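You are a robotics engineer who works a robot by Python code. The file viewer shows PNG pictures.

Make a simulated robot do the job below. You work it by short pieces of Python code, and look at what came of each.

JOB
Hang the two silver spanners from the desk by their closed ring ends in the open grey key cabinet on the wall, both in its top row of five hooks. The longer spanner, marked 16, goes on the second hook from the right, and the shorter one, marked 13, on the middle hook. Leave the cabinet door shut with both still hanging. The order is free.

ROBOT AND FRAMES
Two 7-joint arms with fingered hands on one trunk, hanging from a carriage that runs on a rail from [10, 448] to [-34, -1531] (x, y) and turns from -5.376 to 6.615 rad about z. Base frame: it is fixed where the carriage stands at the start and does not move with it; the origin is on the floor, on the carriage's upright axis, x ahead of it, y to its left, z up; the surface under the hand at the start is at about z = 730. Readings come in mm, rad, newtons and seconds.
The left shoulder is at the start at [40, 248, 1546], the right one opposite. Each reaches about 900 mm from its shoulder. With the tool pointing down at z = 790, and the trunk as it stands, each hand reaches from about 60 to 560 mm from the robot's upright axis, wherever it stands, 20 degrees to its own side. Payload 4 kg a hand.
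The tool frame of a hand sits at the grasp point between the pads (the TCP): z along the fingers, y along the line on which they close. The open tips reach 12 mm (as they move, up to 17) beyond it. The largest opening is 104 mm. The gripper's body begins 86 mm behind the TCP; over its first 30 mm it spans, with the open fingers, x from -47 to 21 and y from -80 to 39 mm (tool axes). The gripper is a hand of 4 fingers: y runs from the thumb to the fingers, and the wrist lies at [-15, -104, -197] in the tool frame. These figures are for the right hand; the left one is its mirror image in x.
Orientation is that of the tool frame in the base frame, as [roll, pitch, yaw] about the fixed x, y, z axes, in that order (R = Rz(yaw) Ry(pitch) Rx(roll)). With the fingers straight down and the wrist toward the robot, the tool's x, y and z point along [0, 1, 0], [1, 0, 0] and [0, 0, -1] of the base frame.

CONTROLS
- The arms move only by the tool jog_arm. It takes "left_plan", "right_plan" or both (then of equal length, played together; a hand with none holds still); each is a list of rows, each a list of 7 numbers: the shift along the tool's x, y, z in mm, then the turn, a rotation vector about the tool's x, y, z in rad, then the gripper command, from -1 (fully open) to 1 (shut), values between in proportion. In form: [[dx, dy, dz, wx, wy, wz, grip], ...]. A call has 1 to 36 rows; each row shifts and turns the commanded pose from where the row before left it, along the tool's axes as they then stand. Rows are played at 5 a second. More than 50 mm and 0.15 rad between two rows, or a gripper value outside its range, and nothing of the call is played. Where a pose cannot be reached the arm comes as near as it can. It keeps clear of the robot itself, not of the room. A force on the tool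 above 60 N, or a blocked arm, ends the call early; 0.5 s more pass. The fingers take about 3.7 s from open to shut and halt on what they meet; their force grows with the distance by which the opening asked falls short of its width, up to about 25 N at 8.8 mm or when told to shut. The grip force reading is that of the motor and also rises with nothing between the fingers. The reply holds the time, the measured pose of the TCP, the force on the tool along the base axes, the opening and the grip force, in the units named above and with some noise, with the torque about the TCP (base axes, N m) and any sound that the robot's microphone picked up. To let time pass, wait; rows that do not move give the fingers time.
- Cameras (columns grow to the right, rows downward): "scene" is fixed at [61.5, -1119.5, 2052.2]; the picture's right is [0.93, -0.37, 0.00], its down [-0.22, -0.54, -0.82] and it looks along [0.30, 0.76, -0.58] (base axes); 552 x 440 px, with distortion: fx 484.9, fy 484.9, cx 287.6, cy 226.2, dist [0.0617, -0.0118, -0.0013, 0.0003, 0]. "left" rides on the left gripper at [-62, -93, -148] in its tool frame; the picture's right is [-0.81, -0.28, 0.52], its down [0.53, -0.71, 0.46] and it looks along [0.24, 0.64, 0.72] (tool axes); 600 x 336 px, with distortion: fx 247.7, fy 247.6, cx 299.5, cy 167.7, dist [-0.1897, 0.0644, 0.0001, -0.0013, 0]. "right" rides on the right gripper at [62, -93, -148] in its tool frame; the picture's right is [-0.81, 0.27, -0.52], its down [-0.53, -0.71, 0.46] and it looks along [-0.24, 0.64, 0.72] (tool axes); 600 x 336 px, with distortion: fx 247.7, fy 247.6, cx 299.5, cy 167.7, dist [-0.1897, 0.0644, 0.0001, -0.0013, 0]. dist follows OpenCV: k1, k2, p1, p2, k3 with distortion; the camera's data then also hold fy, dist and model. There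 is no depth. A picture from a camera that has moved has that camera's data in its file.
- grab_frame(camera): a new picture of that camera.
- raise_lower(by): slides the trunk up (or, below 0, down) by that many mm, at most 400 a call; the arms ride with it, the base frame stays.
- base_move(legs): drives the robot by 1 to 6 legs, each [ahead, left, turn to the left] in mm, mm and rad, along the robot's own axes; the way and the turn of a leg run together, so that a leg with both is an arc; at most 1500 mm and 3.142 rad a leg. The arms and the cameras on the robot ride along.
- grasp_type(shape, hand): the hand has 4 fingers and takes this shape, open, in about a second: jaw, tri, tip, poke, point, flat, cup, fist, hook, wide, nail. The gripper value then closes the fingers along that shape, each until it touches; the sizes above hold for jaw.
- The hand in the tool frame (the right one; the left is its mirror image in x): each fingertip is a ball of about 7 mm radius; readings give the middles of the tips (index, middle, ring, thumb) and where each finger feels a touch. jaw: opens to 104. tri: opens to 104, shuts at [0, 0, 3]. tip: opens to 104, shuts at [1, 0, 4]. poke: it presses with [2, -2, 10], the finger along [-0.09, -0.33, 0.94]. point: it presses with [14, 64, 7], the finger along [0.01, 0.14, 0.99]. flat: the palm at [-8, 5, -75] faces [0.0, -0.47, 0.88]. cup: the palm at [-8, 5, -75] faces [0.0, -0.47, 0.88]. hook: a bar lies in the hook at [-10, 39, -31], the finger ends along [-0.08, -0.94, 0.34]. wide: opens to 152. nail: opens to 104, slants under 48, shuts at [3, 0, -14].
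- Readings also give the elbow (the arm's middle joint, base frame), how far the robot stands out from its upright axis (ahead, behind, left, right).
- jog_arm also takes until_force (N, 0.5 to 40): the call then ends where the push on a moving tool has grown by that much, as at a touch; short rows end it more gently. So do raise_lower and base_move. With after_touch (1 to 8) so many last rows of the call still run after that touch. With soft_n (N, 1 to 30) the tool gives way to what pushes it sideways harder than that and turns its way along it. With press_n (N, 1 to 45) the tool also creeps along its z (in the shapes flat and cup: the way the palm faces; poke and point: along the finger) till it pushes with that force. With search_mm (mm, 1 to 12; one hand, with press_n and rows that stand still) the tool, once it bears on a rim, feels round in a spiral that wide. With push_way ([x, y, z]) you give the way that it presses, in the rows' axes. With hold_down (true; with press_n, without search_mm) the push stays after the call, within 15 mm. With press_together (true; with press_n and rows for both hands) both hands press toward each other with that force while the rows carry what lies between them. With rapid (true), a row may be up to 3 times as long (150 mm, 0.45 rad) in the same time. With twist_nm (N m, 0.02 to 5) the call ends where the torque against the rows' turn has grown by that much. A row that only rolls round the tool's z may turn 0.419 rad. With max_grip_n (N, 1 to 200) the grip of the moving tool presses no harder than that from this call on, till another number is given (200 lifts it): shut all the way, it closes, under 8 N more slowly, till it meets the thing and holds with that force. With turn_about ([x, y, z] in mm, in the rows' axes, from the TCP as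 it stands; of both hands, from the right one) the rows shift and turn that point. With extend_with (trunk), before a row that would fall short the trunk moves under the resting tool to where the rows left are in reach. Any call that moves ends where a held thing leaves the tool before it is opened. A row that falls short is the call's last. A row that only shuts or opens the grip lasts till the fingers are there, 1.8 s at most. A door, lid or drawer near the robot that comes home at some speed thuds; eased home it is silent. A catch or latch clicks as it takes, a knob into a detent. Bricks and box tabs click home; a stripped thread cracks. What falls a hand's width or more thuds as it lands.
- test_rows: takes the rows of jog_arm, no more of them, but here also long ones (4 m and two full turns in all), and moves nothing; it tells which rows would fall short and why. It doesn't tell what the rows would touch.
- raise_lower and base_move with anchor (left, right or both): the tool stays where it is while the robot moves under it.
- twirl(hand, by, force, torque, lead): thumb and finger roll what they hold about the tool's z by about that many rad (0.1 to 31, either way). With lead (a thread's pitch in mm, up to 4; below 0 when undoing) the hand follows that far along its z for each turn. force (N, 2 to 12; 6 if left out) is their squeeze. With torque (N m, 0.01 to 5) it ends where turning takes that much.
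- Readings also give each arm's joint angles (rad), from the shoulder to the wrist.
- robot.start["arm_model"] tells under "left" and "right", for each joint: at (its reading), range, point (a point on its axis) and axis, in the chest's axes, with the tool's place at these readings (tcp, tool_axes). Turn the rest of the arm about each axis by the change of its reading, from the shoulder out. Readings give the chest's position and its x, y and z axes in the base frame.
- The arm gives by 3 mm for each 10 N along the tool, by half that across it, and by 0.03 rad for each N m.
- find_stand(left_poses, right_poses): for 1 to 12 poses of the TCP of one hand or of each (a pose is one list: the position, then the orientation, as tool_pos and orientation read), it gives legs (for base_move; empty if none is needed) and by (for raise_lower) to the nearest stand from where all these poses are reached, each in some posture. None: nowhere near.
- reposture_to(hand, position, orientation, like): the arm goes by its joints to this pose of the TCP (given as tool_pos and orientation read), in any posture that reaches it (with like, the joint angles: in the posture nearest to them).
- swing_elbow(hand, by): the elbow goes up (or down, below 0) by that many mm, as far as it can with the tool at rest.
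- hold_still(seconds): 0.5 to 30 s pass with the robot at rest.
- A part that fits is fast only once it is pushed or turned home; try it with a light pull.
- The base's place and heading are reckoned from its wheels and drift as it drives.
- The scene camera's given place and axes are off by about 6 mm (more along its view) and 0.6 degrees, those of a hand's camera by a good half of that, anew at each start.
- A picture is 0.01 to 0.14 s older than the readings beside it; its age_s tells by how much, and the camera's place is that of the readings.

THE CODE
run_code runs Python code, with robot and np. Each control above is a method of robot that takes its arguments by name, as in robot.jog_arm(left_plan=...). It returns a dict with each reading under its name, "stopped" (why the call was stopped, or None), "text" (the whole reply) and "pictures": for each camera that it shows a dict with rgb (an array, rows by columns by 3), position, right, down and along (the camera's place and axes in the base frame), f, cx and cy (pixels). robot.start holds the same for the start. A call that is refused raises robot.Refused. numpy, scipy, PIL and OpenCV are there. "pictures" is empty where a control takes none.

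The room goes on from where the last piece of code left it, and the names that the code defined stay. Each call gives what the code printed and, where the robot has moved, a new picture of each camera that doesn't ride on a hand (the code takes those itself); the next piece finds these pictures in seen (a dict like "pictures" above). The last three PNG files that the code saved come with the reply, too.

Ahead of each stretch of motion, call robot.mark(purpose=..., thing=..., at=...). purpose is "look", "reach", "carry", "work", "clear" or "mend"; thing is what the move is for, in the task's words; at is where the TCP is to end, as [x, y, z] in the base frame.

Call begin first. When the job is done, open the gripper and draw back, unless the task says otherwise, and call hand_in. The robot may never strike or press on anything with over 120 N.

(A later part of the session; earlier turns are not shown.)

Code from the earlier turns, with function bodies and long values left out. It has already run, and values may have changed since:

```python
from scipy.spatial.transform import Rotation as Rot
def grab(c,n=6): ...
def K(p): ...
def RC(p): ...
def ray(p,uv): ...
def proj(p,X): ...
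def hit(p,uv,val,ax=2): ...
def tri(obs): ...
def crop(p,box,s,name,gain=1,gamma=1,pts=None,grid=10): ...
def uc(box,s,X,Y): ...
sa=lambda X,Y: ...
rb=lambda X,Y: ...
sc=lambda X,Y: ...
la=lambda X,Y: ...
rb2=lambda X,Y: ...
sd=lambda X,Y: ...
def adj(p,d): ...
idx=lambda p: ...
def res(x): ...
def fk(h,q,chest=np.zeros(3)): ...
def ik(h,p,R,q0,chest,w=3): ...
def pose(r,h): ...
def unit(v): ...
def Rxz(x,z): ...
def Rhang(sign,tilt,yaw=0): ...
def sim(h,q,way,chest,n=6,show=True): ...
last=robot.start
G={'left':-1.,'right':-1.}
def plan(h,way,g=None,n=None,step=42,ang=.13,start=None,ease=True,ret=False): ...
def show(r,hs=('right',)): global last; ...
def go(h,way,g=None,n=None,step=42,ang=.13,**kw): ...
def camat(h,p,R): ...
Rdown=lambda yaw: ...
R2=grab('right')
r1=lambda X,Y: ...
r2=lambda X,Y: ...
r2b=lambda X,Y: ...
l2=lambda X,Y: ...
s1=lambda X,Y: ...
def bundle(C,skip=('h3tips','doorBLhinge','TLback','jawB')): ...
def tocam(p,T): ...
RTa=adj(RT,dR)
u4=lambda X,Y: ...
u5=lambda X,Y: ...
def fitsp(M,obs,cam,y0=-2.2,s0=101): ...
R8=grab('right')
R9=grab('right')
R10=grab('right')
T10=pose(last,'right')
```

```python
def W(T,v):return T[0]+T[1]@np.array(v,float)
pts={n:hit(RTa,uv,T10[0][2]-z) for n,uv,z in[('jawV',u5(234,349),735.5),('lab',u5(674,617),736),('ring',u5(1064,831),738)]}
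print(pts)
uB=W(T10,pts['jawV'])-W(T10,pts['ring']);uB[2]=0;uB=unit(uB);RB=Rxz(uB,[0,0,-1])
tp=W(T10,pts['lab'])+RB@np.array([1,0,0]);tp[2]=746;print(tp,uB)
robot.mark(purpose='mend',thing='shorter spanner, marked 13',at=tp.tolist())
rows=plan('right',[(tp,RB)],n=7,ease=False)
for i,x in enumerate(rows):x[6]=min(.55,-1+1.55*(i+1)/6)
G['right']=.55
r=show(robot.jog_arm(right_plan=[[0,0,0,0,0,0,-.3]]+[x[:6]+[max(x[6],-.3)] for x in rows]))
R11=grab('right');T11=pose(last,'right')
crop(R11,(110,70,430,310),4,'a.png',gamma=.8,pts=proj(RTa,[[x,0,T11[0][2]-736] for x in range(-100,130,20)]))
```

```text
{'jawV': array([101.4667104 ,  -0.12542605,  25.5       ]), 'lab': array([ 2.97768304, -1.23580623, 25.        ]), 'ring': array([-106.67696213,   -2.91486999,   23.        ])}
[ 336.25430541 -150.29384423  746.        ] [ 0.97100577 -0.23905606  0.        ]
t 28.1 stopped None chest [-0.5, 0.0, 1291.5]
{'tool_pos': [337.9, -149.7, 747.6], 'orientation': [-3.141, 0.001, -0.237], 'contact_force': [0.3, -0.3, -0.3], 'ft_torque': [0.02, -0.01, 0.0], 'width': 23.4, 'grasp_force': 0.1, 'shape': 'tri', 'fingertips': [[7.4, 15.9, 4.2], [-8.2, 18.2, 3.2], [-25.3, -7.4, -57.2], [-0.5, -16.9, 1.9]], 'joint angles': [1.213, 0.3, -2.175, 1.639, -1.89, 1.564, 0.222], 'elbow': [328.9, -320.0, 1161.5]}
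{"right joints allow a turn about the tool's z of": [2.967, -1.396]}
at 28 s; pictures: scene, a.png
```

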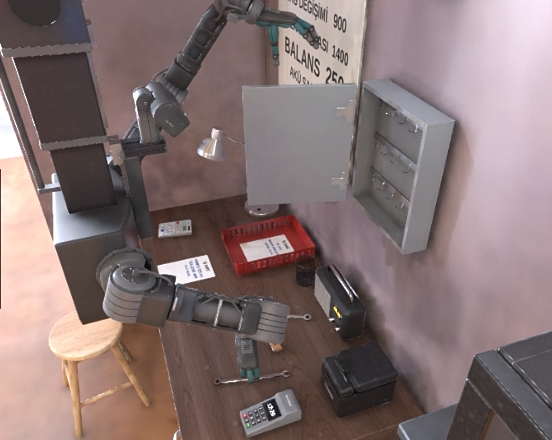

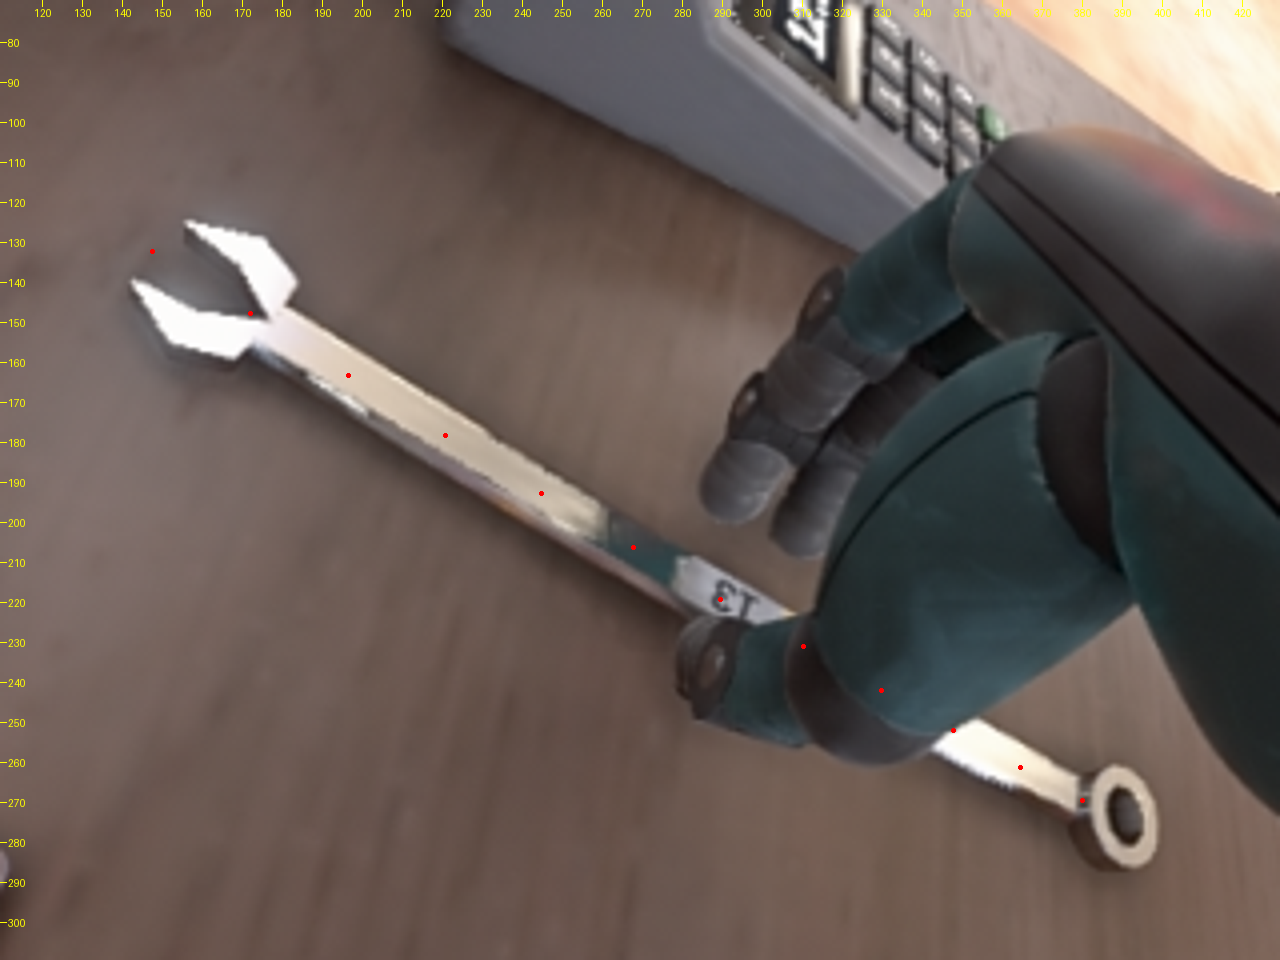

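```python
r=show(robot.jog_arm(right_plan=[[-2.5,0,4,0,0,0,.55]]+[[0,0,0,0,0,0,.55]]*5+[[0,0,0,0,0,0,1]]*3,press_n=3,max_grip_n=6));G['right']=1.
R12=grab('right');T12=pose(last,'right')
crop(R12,(110,70,430,310),4,'a.png',gamma=.8);crop(R12,(265,175,325,255),12,'b.png',gamma=.7)
```

```text
t 31.2 stopped None chest [-0.3, -0.2, 1291.5]
{'tool_pos': [335.6, -149.6, 743.3], 'orientation': [-3.141, 0.0, -0.237], 'contact_force': [-0.8, -0.1, 5.1], 'mean force': [-0.39, -0.37, 3.59], 'ft_torque': [0.04, 0.0, -0.03], 'width': 4.0, 'grasp_force': 4.5, 'shape': 'tri', 'fingertips': [[8.6, 7.6, 4.0], [-9.6, 8.9, 4.4], [-24.7, -7.2, -61.7], [0.2, -13.0, 2.3]], 'touch': [[9.6, 4.0, 7.7], [-9.7, 4.1, 7.9], None, [0.3, -8.4, 7.5]], 'joint angles': [1.203, 0.295, -2.176, 1.632, -1.895, 1.56, 0.225], 'elbow': [330.2, -317.9, 1163.5]}
{"right joints allow a turn about the tool's z of": [2.967, -1.396]}
at 31 s; pictures: scene, a.png, b.png
```

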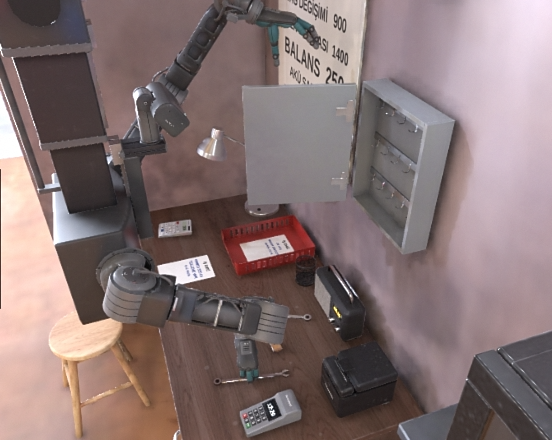

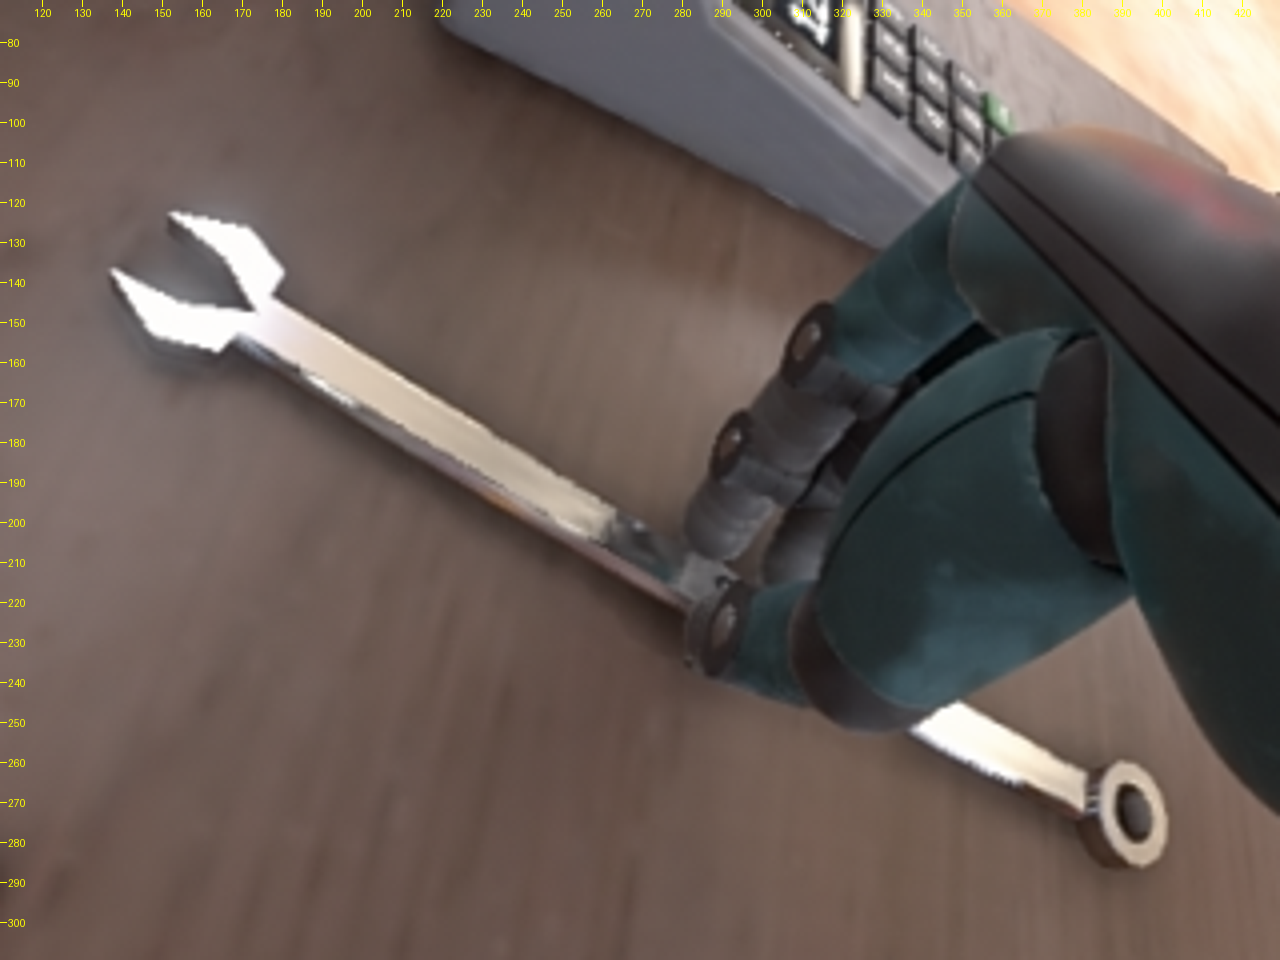

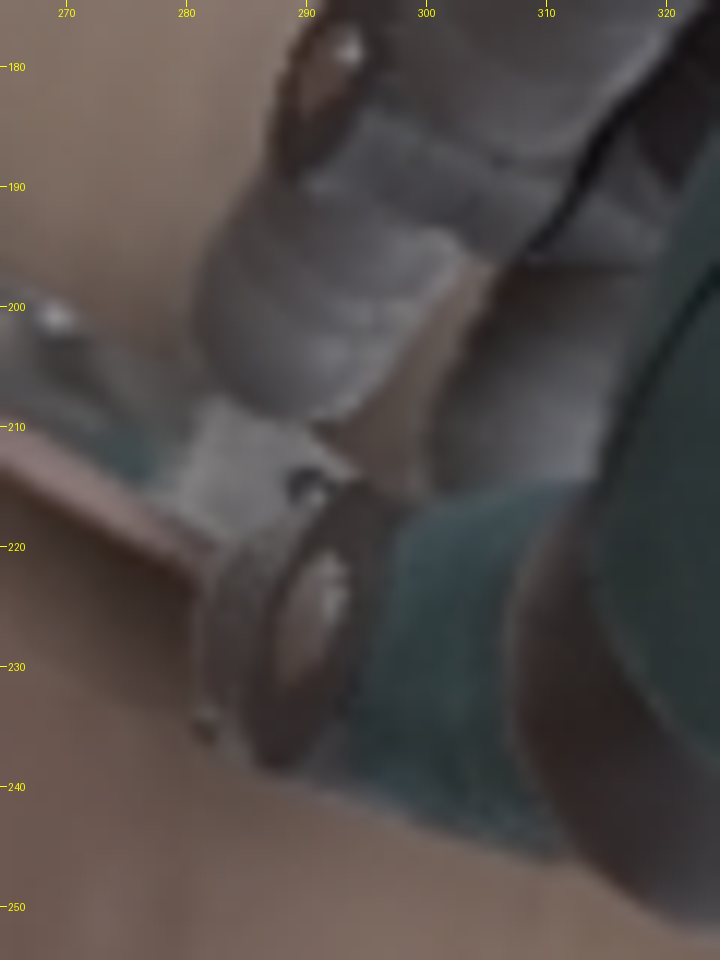

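```python
r=show(robot.jog_arm(right_plan=[[0,0,0,0,0,0,.6],[0,-1,0,0,0,0,.6]]+[[0,0,0,0,0,0,.6]]*5,press_n=6));G['right']=.6
R12=grab('right');T12=pose(last,'right')
crop(R12,(265,175,325,255),12,'b.png',gamma=.7)
```

```text
t 33.7 stopped None chest [-0.4, -0.3, 1291.5]
{'tool_pos': [336.7, -148.6, 741.4], 'orientation': [-3.14, 0.0, -0.239], 'contact_force': [-0.9, -0.8, 6.7], 'mean force': [-0.56, -0.26, 3.87], 'ft_torque': [-0.03, -0.03, -0.02], 'width': 21.8, 'grasp_force': 0.1, 'shape': 'tri', 'fingertips': [[8.6, 16.5, 3.8], [-9.0, 17.7, 4.5], [-24.2, -7.5, -55.4], [0.3, -18.1, 2.6]], 'touch': [[8.7, 18.0, 11.6], None, None, [3.7, -20.6, 11.2]], 'joint angles': [1.199, 0.291, -2.176, 1.623, -1.895, 1.559, 0.223], 'elbow': [331.8, -318.1, 1161.2]}
{"right joints allow a turn about the tool's z of": [2.967, -1.396]}
at 34 s; pictures: scene, b.png
```

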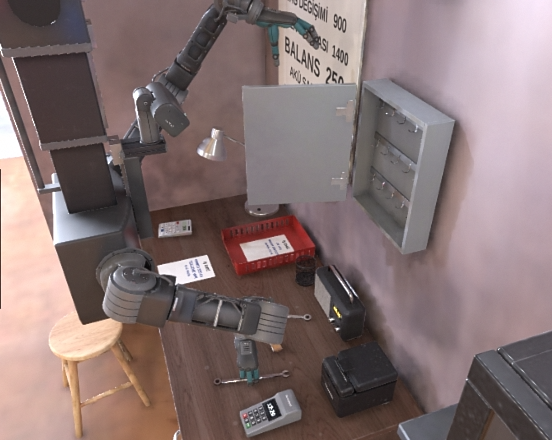

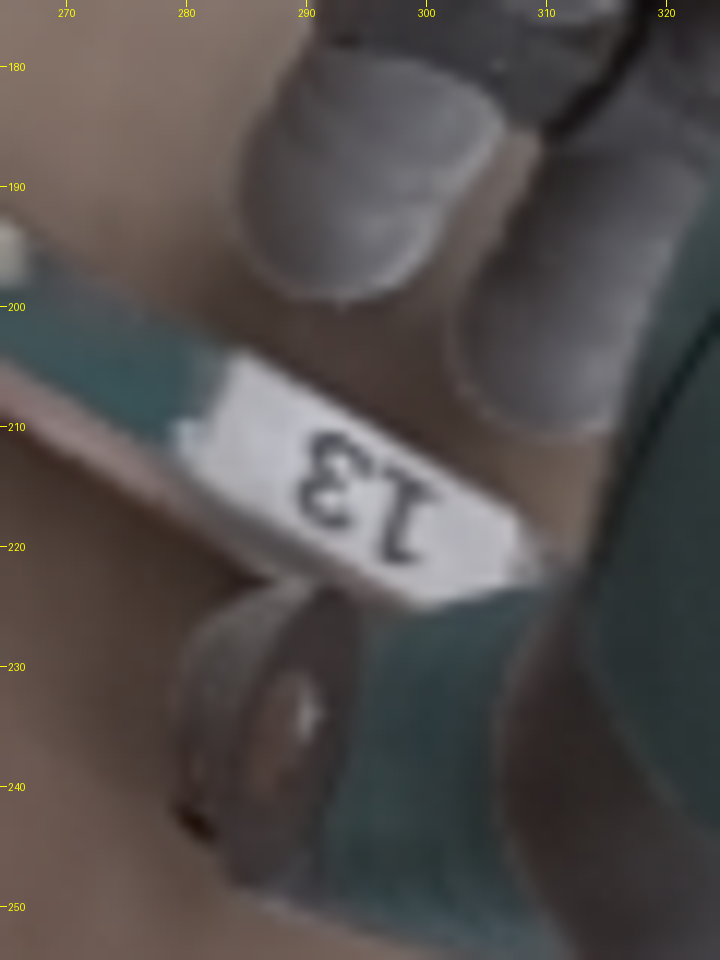

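```python
r=show(robot.jog_arm(right_plan=[[0,0,0,0,0,0,1]]*2,press_n=8,max_grip_n=10));G['right']=1.
R12=grab('right');T12=pose(last,'right')
crop(R12,(110,70,430,310),4,'a.png',gamma=.8);crop(R12,(265,175,325,255),12,'b.png',gamma=.7)
```

```text
t 35.4 stopped None chest [-0.2, 0.2, 1291.5]
{'tool_pos': [335.3, -146.8, 742.4], 'orientation': [-3.138, -0.002, -0.239], 'contact_force': [1.0, 1.9, 5.4], 'mean force': [0.87, 1.71, 5.67], 'ft_torque': [0.01, -0.01, 0.0], 'width': 4.1, 'grasp_force': 5.0, 'shape': 'tri', 'fingertips': [[10.0, 7.4, 3.7], [-8.8, 8.6, 3.8], [-25.1, -5.9, -61.1], [-0.1, -13.2, 2.6]], 'touch': [[9.2, 4.2, 6.9], [-8.8, 3.8, 6.8], None, [0.0, -10.8, 7.2]], 'joint angles': [1.201, 0.291, -2.175, 1.627, -1.897, 1.557, 0.225], 'elbow': [331.8, -318.1, 1161.2]}
{"right joints allow a turn about the tool's z of": [2.967, -1.396]}
at 35 s; pictures: scene, a.png, b.png
```

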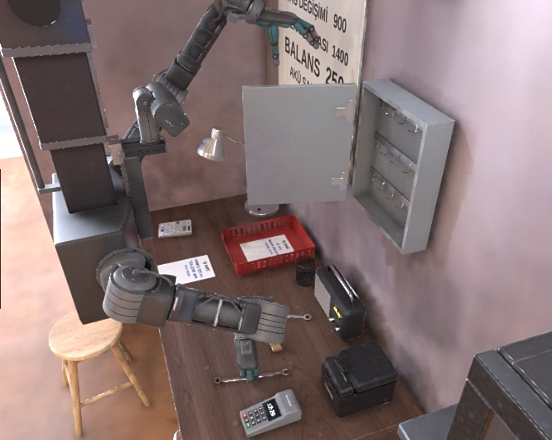

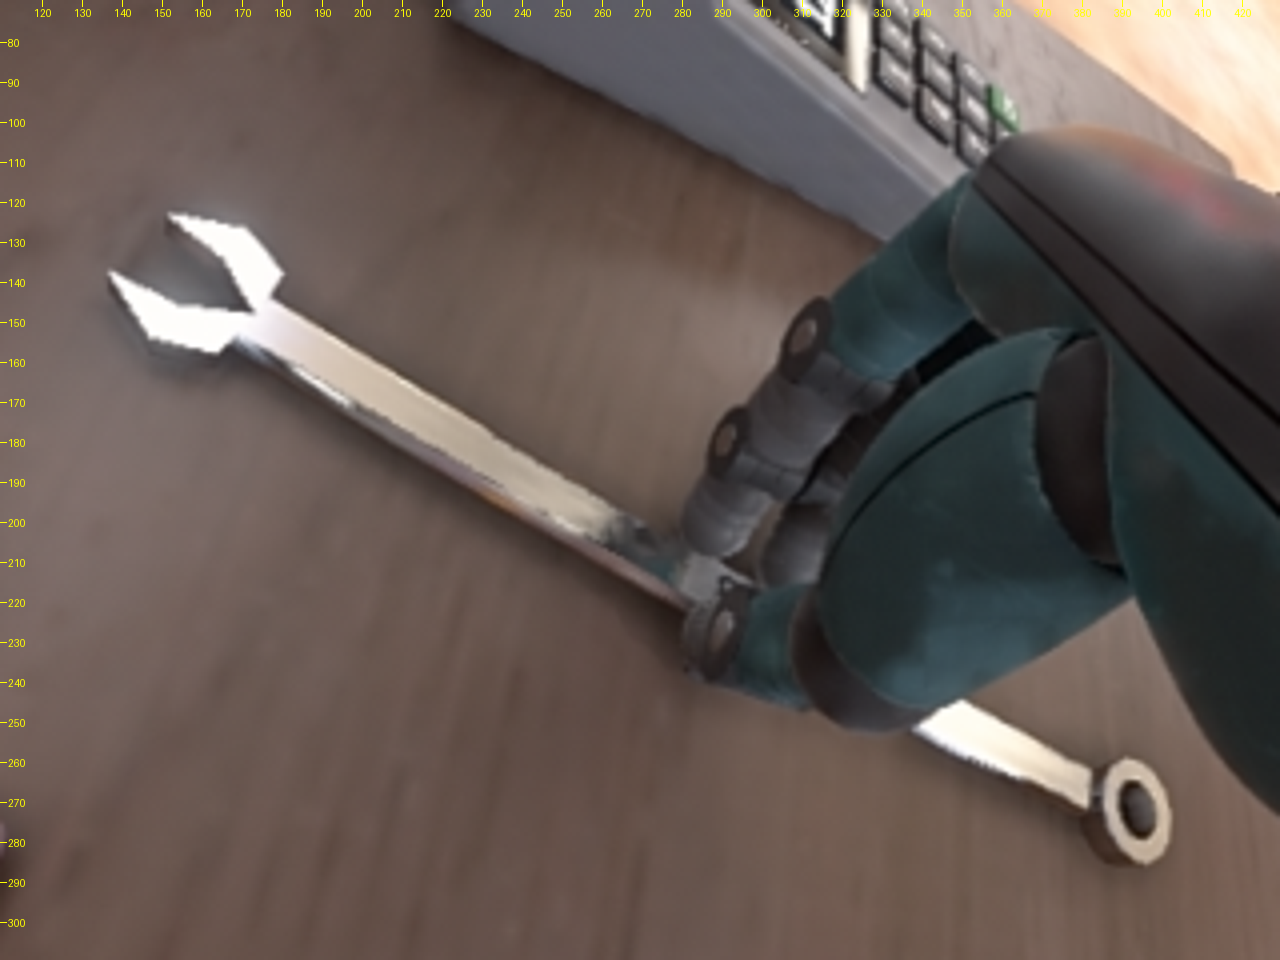

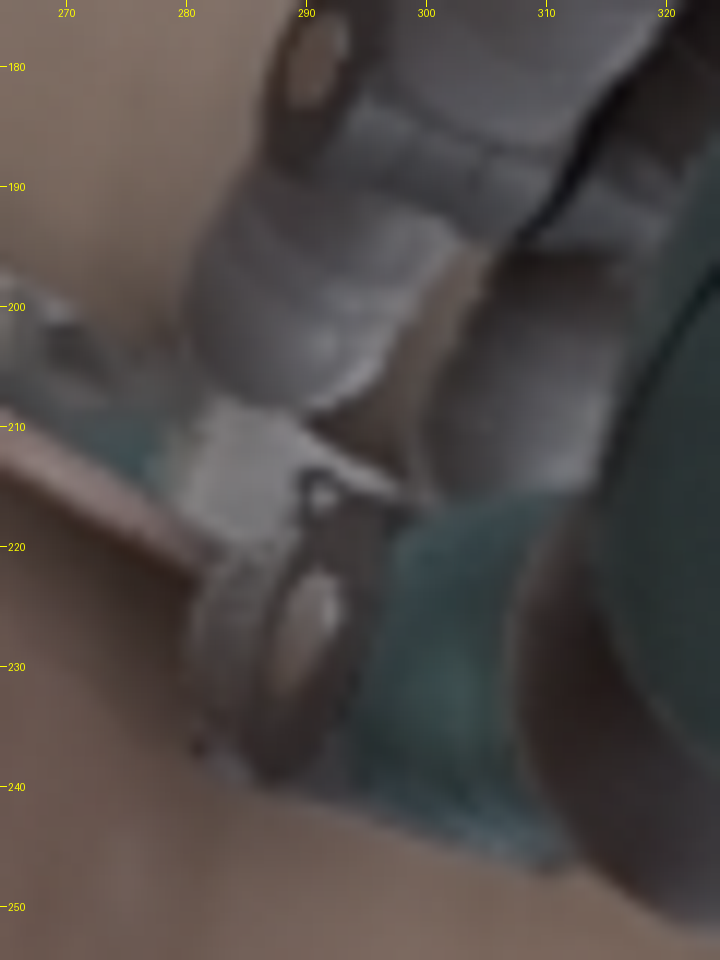

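```python
robot.mark(purpose='carry',thing='shorter spanner, marked 13',at=[335,-148,764])
r=show(robot.jog_arm(right_plan=[[0,0,-6,0,0,0,1],[0,0,-8,0,0,0,1],[0,0,-8,0,0,0,1]]+[[0,0,0,0,0,0,1]]*3))
R13=grab('right');T13=pose(last,'right')
crop(R13,(110,70,430,310),4,'a.png',gamma=.8,pts=[u5(256,312),u5(1136,811)]);crop(R13,(265,175,325,255),12,'b.png',gamma=.7)
```

```text
t 36.3 stopped stopped in row 4 (right hand): the held thing left the tool; the commanded pose is now the measured one chest [-0.5, -0.1, 1291.5]
{'tool_pos': [333.8, -149.4, 762.6], 'orientation': [-3.14, -0.002, -0.237], 'contact_force': [0.0, 0.5, -0.1], 'ft_torque': [0.02, 0.01, -0.02], 'width': 0.0, 'grasp_force': 2.1, 'shape': 'tri', 'fingertips': [[8.5, 5.2, 4.7], [-9.1, 5.2, 4.1], [-25.6, -8.1, -57.6], [0.4, -5.8, 3.0]], 'joint angles': [1.236, 0.316, -2.162, 1.686, -1.878, 1.587, 0.239], 'elbow': [334.2, -325.5, 1172.3]}
{"right joints allow a turn about the tool's z of": [3.316, -1.571], 'stopped in row 4 (right hand)': 'the held thing left the tool; the commanded pose is now the measured one'}
at 36 s; pictures: scene, a.png, b.png
```

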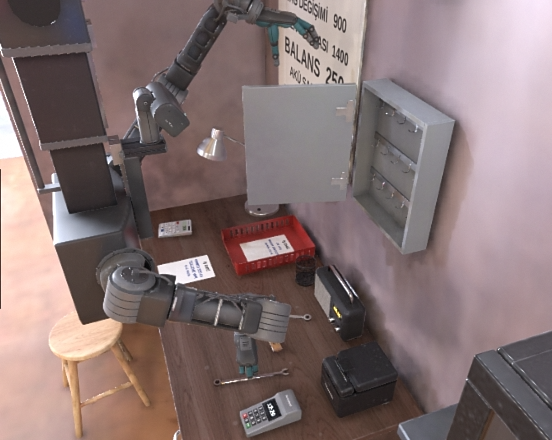

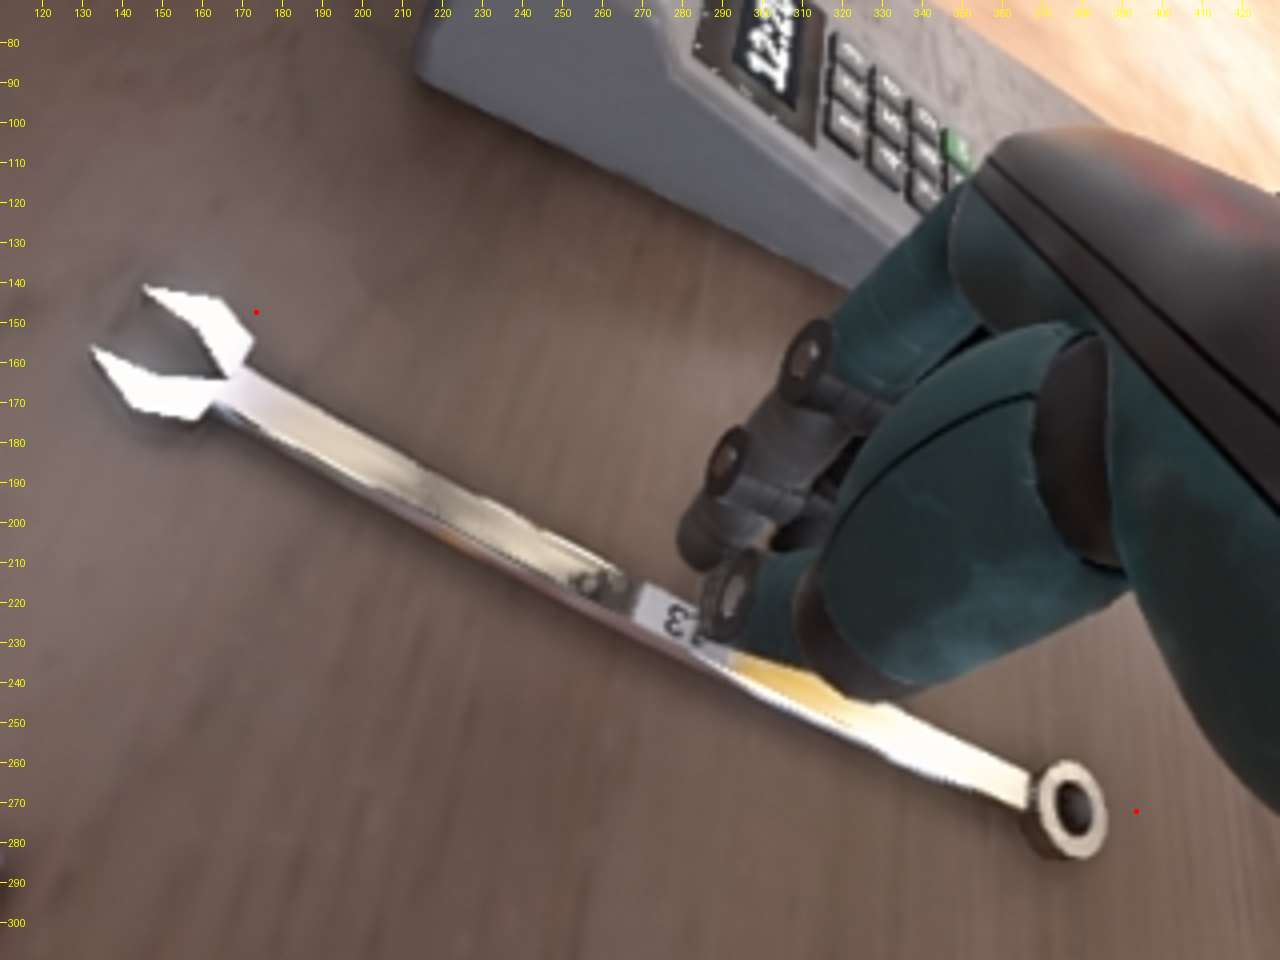

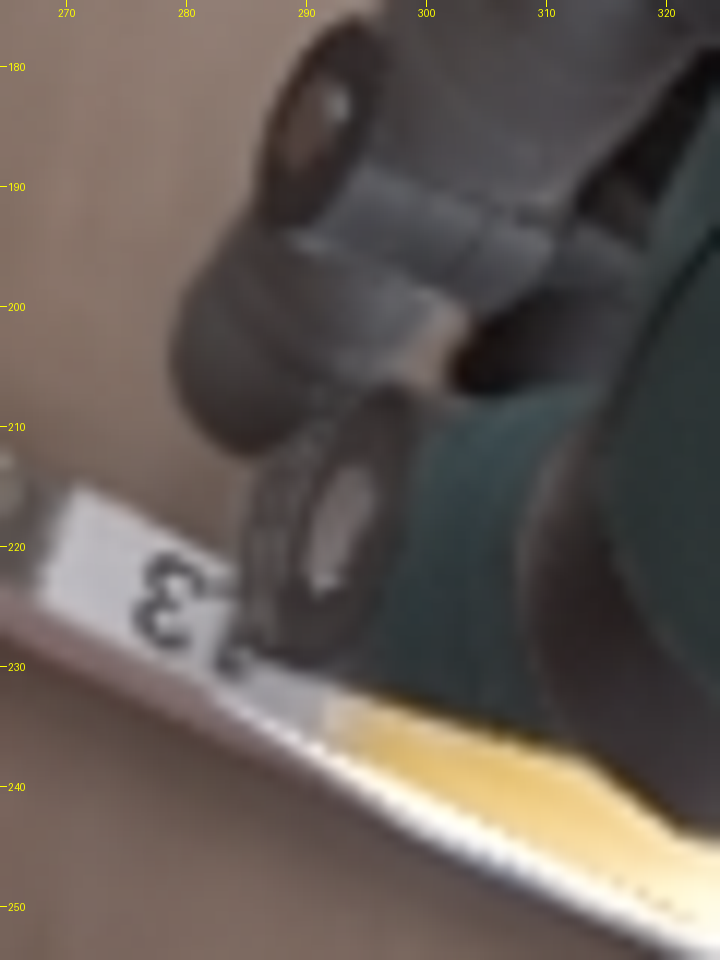

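```python
pts={n:hit(RTa,uv,T13[0][2]-z) for n,uv,z in[('jawV',u5(230,378),735.5),('ring',u5(1073,808),738)]}
print(pts,np.linalg.norm(pts['jawV']-pts['ring']))
a_,b_=W(T13,pts['ring']),W(T13,pts['jawV']);uB=b_-a_;uB[2]=0;uB=unit(uB)
RB=Rxz(uB,[0,0,-1])@Rot.from_euler('x',-2.5,degrees=True).as_matrix()
print('thumb side lower by',(RB@np.array([0,24,0]))[2])
gp=a_+(b_-a_)*108/210.5;tp=gp-RB@np.array([2.4,-2,-8]);tp[2]=727;print(tp)
robot.mark(purpose='mend',thing='shorter spanner, marked 13',at=tp.tolist())
show(robot.grasp_type(shape='nail',hand='right'))
rows=plan('right',[(tp,RB)],n=5,g=.57)
r=show(robot.jog_arm(right_plan=[[0,0,0,0,0,0,0],[0,0,0,0,0,0,.57]]+rows));G['right']=.57
R14=grab('right');T14=pose(last,'right')
crop(R14,(110,70,430,310),4,'a.png',gamma=.8,pts=proj(RTa,[[x,-2,T14[0][2]-736] for x in range(-100,130,20)]))
```

```text
{'jawV': array([98.98536652, -4.77113491, 27.1       ]), 'ring': array([-110.45213867,    4.62241355,   24.6       ])} 209.662961279445
thumb side lower by 1.046865296768064
[ 328.18872439 -150.32229297  727.        ]
t 37.2 stopped None chest [-0.5, 0.0, 1291.5]
{'tool_pos': [333.9, -149.4, 762.7], 'orientation': [-3.141, 0.0, -0.239], 'contact_force': [-0.3, -0.3, 0.5], 'ft_torque': [-0.01, -0.02, 0.03], 'width': 96.2, 'grasp_force': 0.1, 'shape': 'nail', 'fingertips': [[2.4, 55.1, 4.6], [-9.2, -3.9, -45.7], [-25.3, -6.8, -56.2], [0.5, -55.7, 3.2]], 'joint angles': [1.236, 0.316, -2.162, 1.688, -1.878, 1.587, 0.239], 'elbow': [334.2, -325.5, 1172.3]}
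t 41.6 stopped None chest [-0.5, 0.0, 1291.5]
{'tool_pos': [330.3, -149.1, 725.7], 'orientation': [3.1, 0.004, -0.194], 'contact_force': [0.8, -0.6, -0.3], 'ft_torque': [0.0, 0.04, -0.01], 'width': 22.6, 'grasp_force': 0.1, 'shape': 'nail', 'fingertips': [[2.7, 17.6, -13.4], [-8.9, -4.2, -46.6], [-24.7, -6.6, -54.6], [2.2, -19.0, -14.4]], 'joint angles': [1.166, 0.244, -2.204, 1.567, -1.913, 1.571, 0.199], 'elbow': [329.2, -303.1, 1148.2]}
{"right joints allow a turn about the tool's z of": [3.316, -1.396]}
at 42 s; pictures: scene, a.png
```

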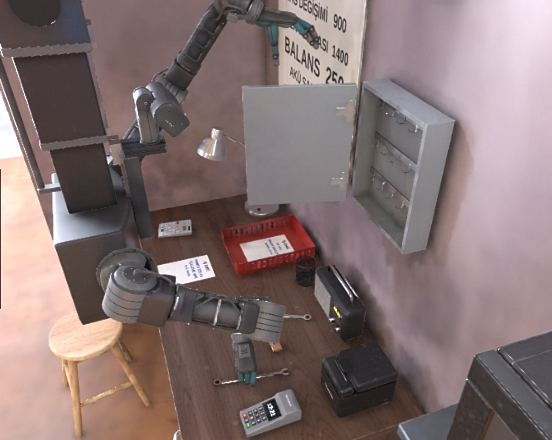

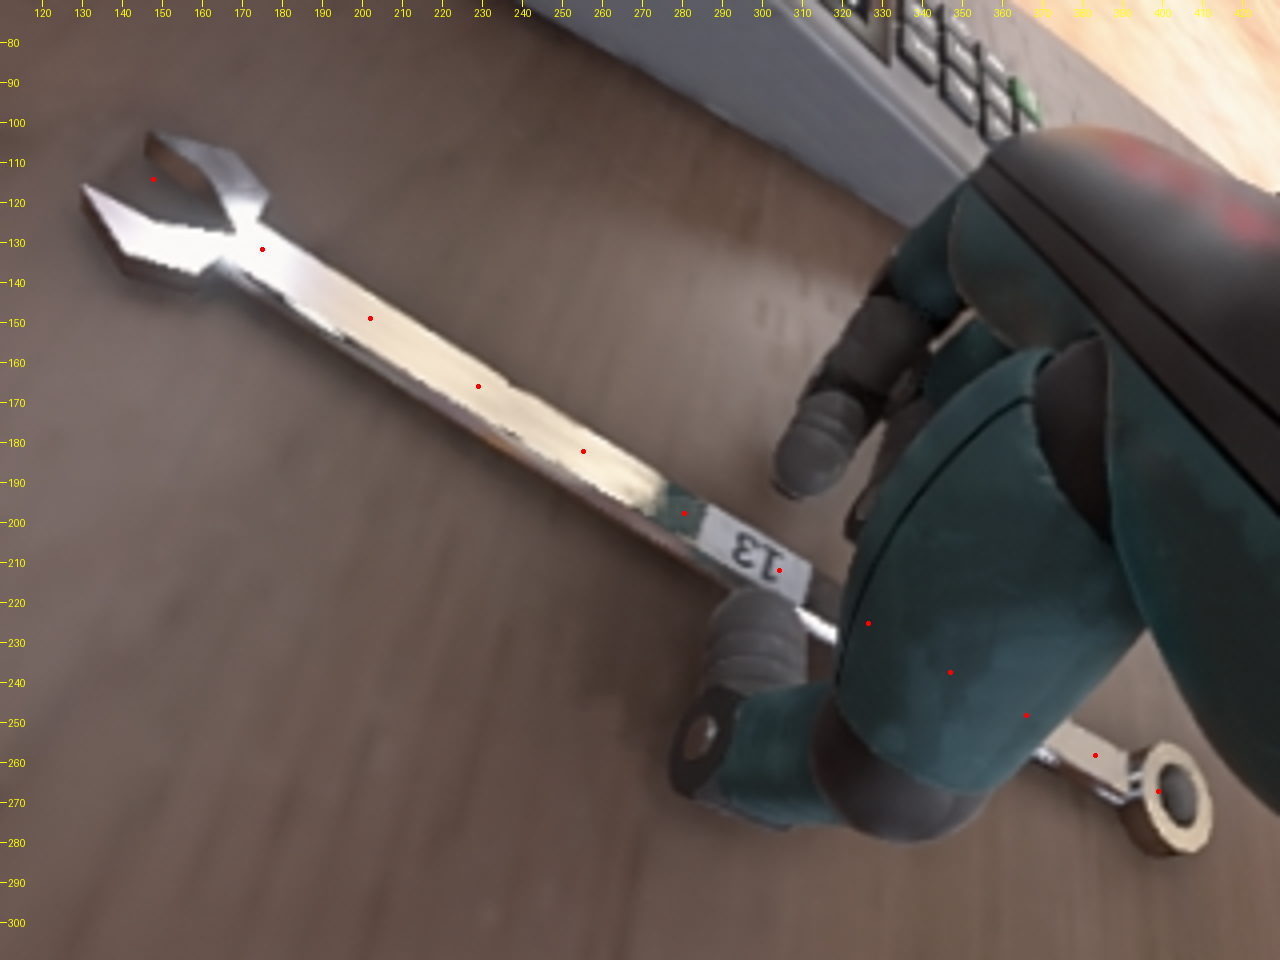

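```python
r=show(robot.jog_arm(right_plan=[[0,0,2,0,0,0,.57]]+[[0,0,0,0,0,0,.57]]*5,press_n=4))
r=show(robot.jog_arm(right_plan=[[0,0,0,0,0,0,1]]*3,press_n=4,max_grip_n=5));G['right']=1.
R15=grab('right');T15=pose(last,'right')
crop(R15,(110,70,430,310),4,'a.png',gamma=.8);crop(R15,(270,170,330,250),12,'b.png',gamma=.7)
```

```text
t 42.9 stopped None chest [-0.3, 0.1, 1291.5]
{'tool_pos': [329.9, -148.0, 724.0], 'orientation': [3.103, 0.004, -0.192], 'contact_force': [0.6, 1.0, 3.4], 'mean force': [0.11, 0.78, 3.67], 'ft_torque': [0.09, -0.01, 0.0], 'width': 22.3, 'grasp_force': 0.1, 'shape': 'nail', 'fingertips': [[2.7, 17.6, -13.4], [-8.9, -4.2, -46.6], [-24.7, -6.6, -54.6], [2.2, -19.0, -14.4]], 'touch': [None, None, None, [-0.3, -20.0, -7.9]], 'joint angles': [1.161, 0.243, -2.206, 1.56, -1.916, 1.564, 0.197], 'elbow': [327.9, -301.8, 1148.5]}
{"right joints allow a turn about the tool's z of": [3.316, -1.396]}
t 44.9 stopped None chest [-0.4, 0.1, 1291.5]
{'tool_pos': [329.5, -147.9, 723.7], 'orientation': [3.099, 0.002, -0.192], 'contact_force': [0.1, 1.6, 4.5], 'mean force': [-0.16, 1.05, 3.42], 'ft_torque': [0.01, 0.02, 0.05], 'width': 8.6, 'grasp_force': 4.8, 'shape': 'nail', 'fingertips': [[3.9, 9.2, -14.8], [-7.9, -3.1, -54.4], [-24.5, -7.4, -62.3], [3.3, -15.4, -16.5]], 'touch': [[2.1, 3.5, -9.5], None, None, [0.9, -10.4, -10.7]], 'joint angles': [1.159, 0.241, -2.206, 1.557, -1.916, 1.566, 0.197], 'elbow': [324.9, -301.4, 1146.7]}
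{"right joints allow a turn about the tool's z of": [3.316, -1.396]}
at 45 s; pictures: scene, a.png, b.png
```

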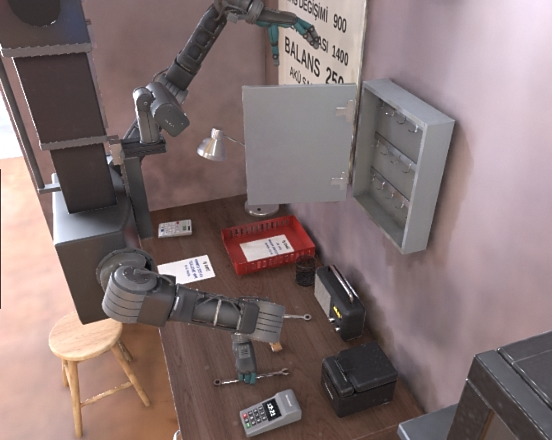

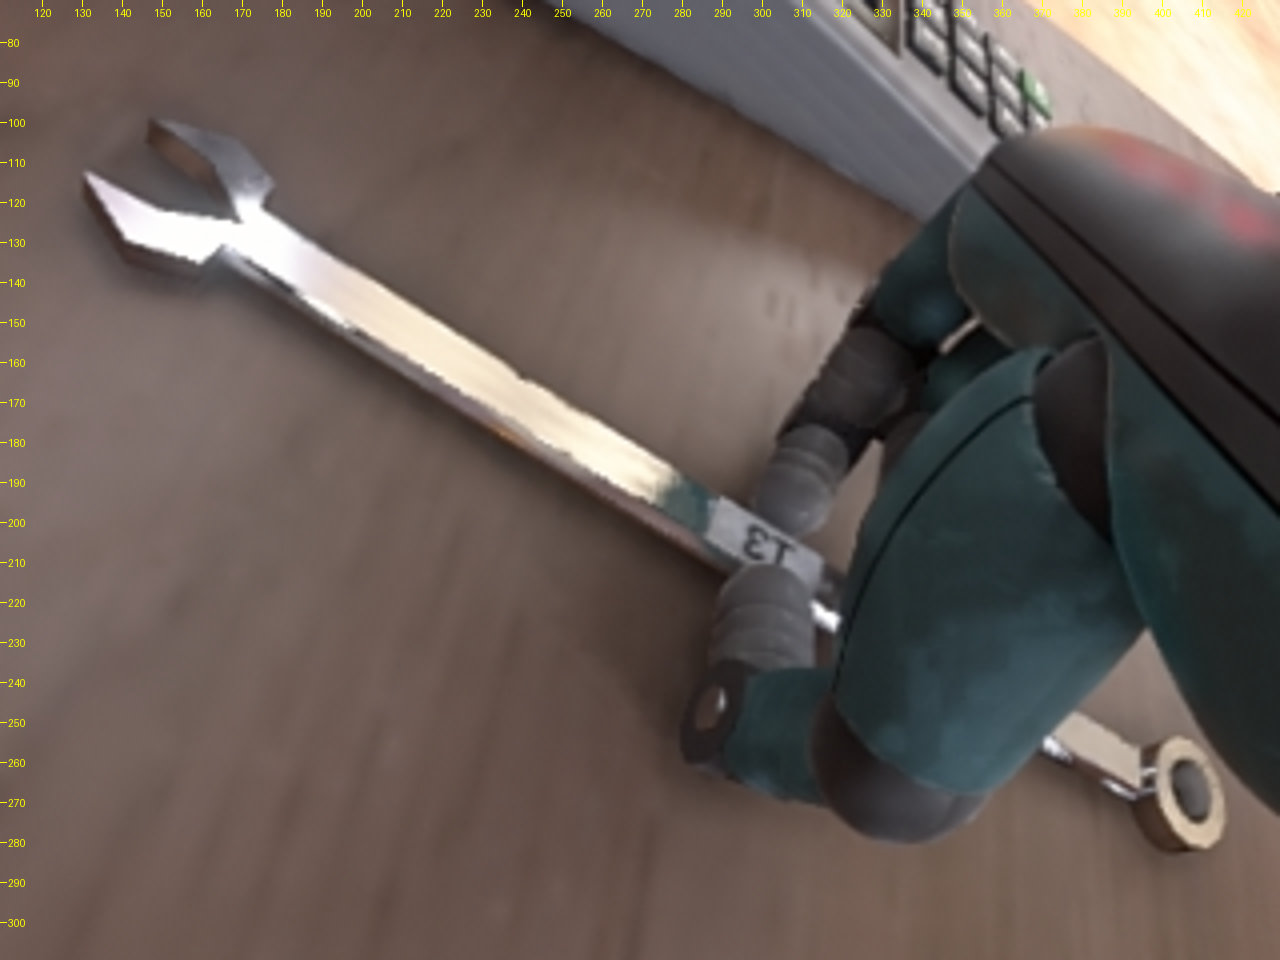

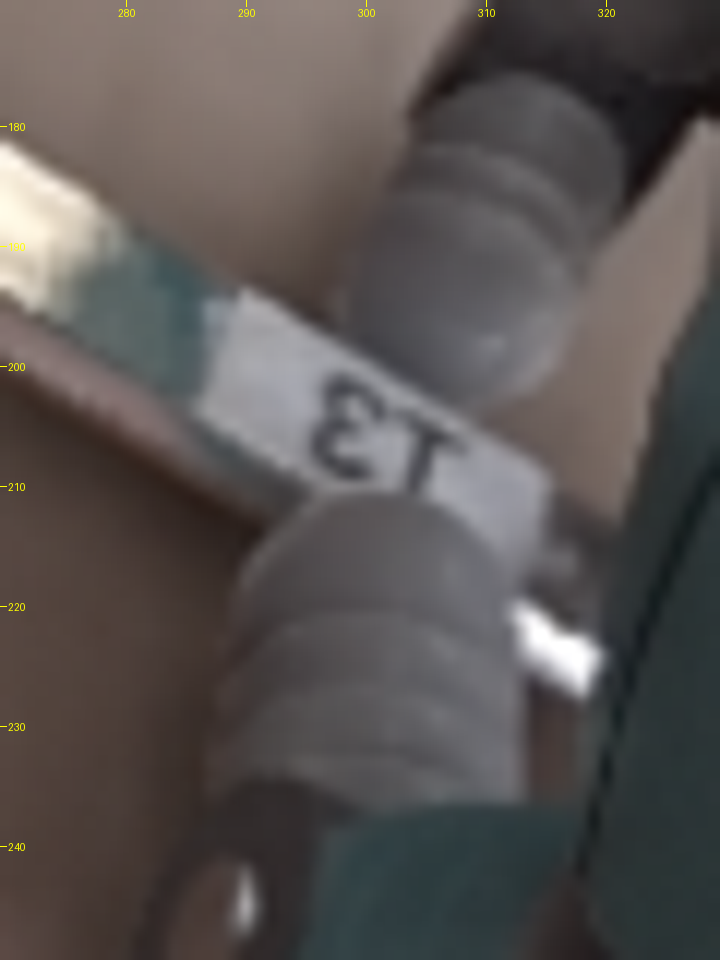

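```python
robot.mark(purpose='carry',thing='shorter spanner, marked 13',at=[329,-148,756])
r=show(robot.jog_arm(right_plan=[[0,0,-8,0,0,0,1]]*4))
R16=grab('right');T16=pose(last,'right')
crop(R16,(110,70,430,310),4,'a.png',gamma=.8,pts=[u5(243,222),u5(1186,792)]);crop(R16,(270,170,330,250),12,'b.png',gamma=.7)
```

```text
t 46.1 stopped None chest [-0.5, -0.1, 1291.5]
{'tool_pos': [330.8, -148.9, 752.2], 'orientation': [3.099, 0.002, -0.192], 'contact_force': [-0.4, 1.1, -1.4], 'ft_torque': [-0.03, 0.02, -0.04], 'width': 6.8, 'grasp_force': 5.3, 'shape': 'nail', 'fingertips': [[4.1, 8.1, -13.0], [-7.7, -2.5, -57.1], [-24.6, -4.6, -63.5], [3.1, -14.4, -15.7]], 'touch': [[-0.8, 2.9, -8.0], None, None, [-0.7, -9.9, -6.7]], 'joint angles': [1.215, 0.274, -2.185, 1.651, -1.89, 1.611, 0.22], 'elbow': [331.0, -311.6, 1164.1]}
{"right joints allow a turn about the tool's z of": [3.316, -1.571]}
at 46 s; pictures: scene, a.png, b.png
```

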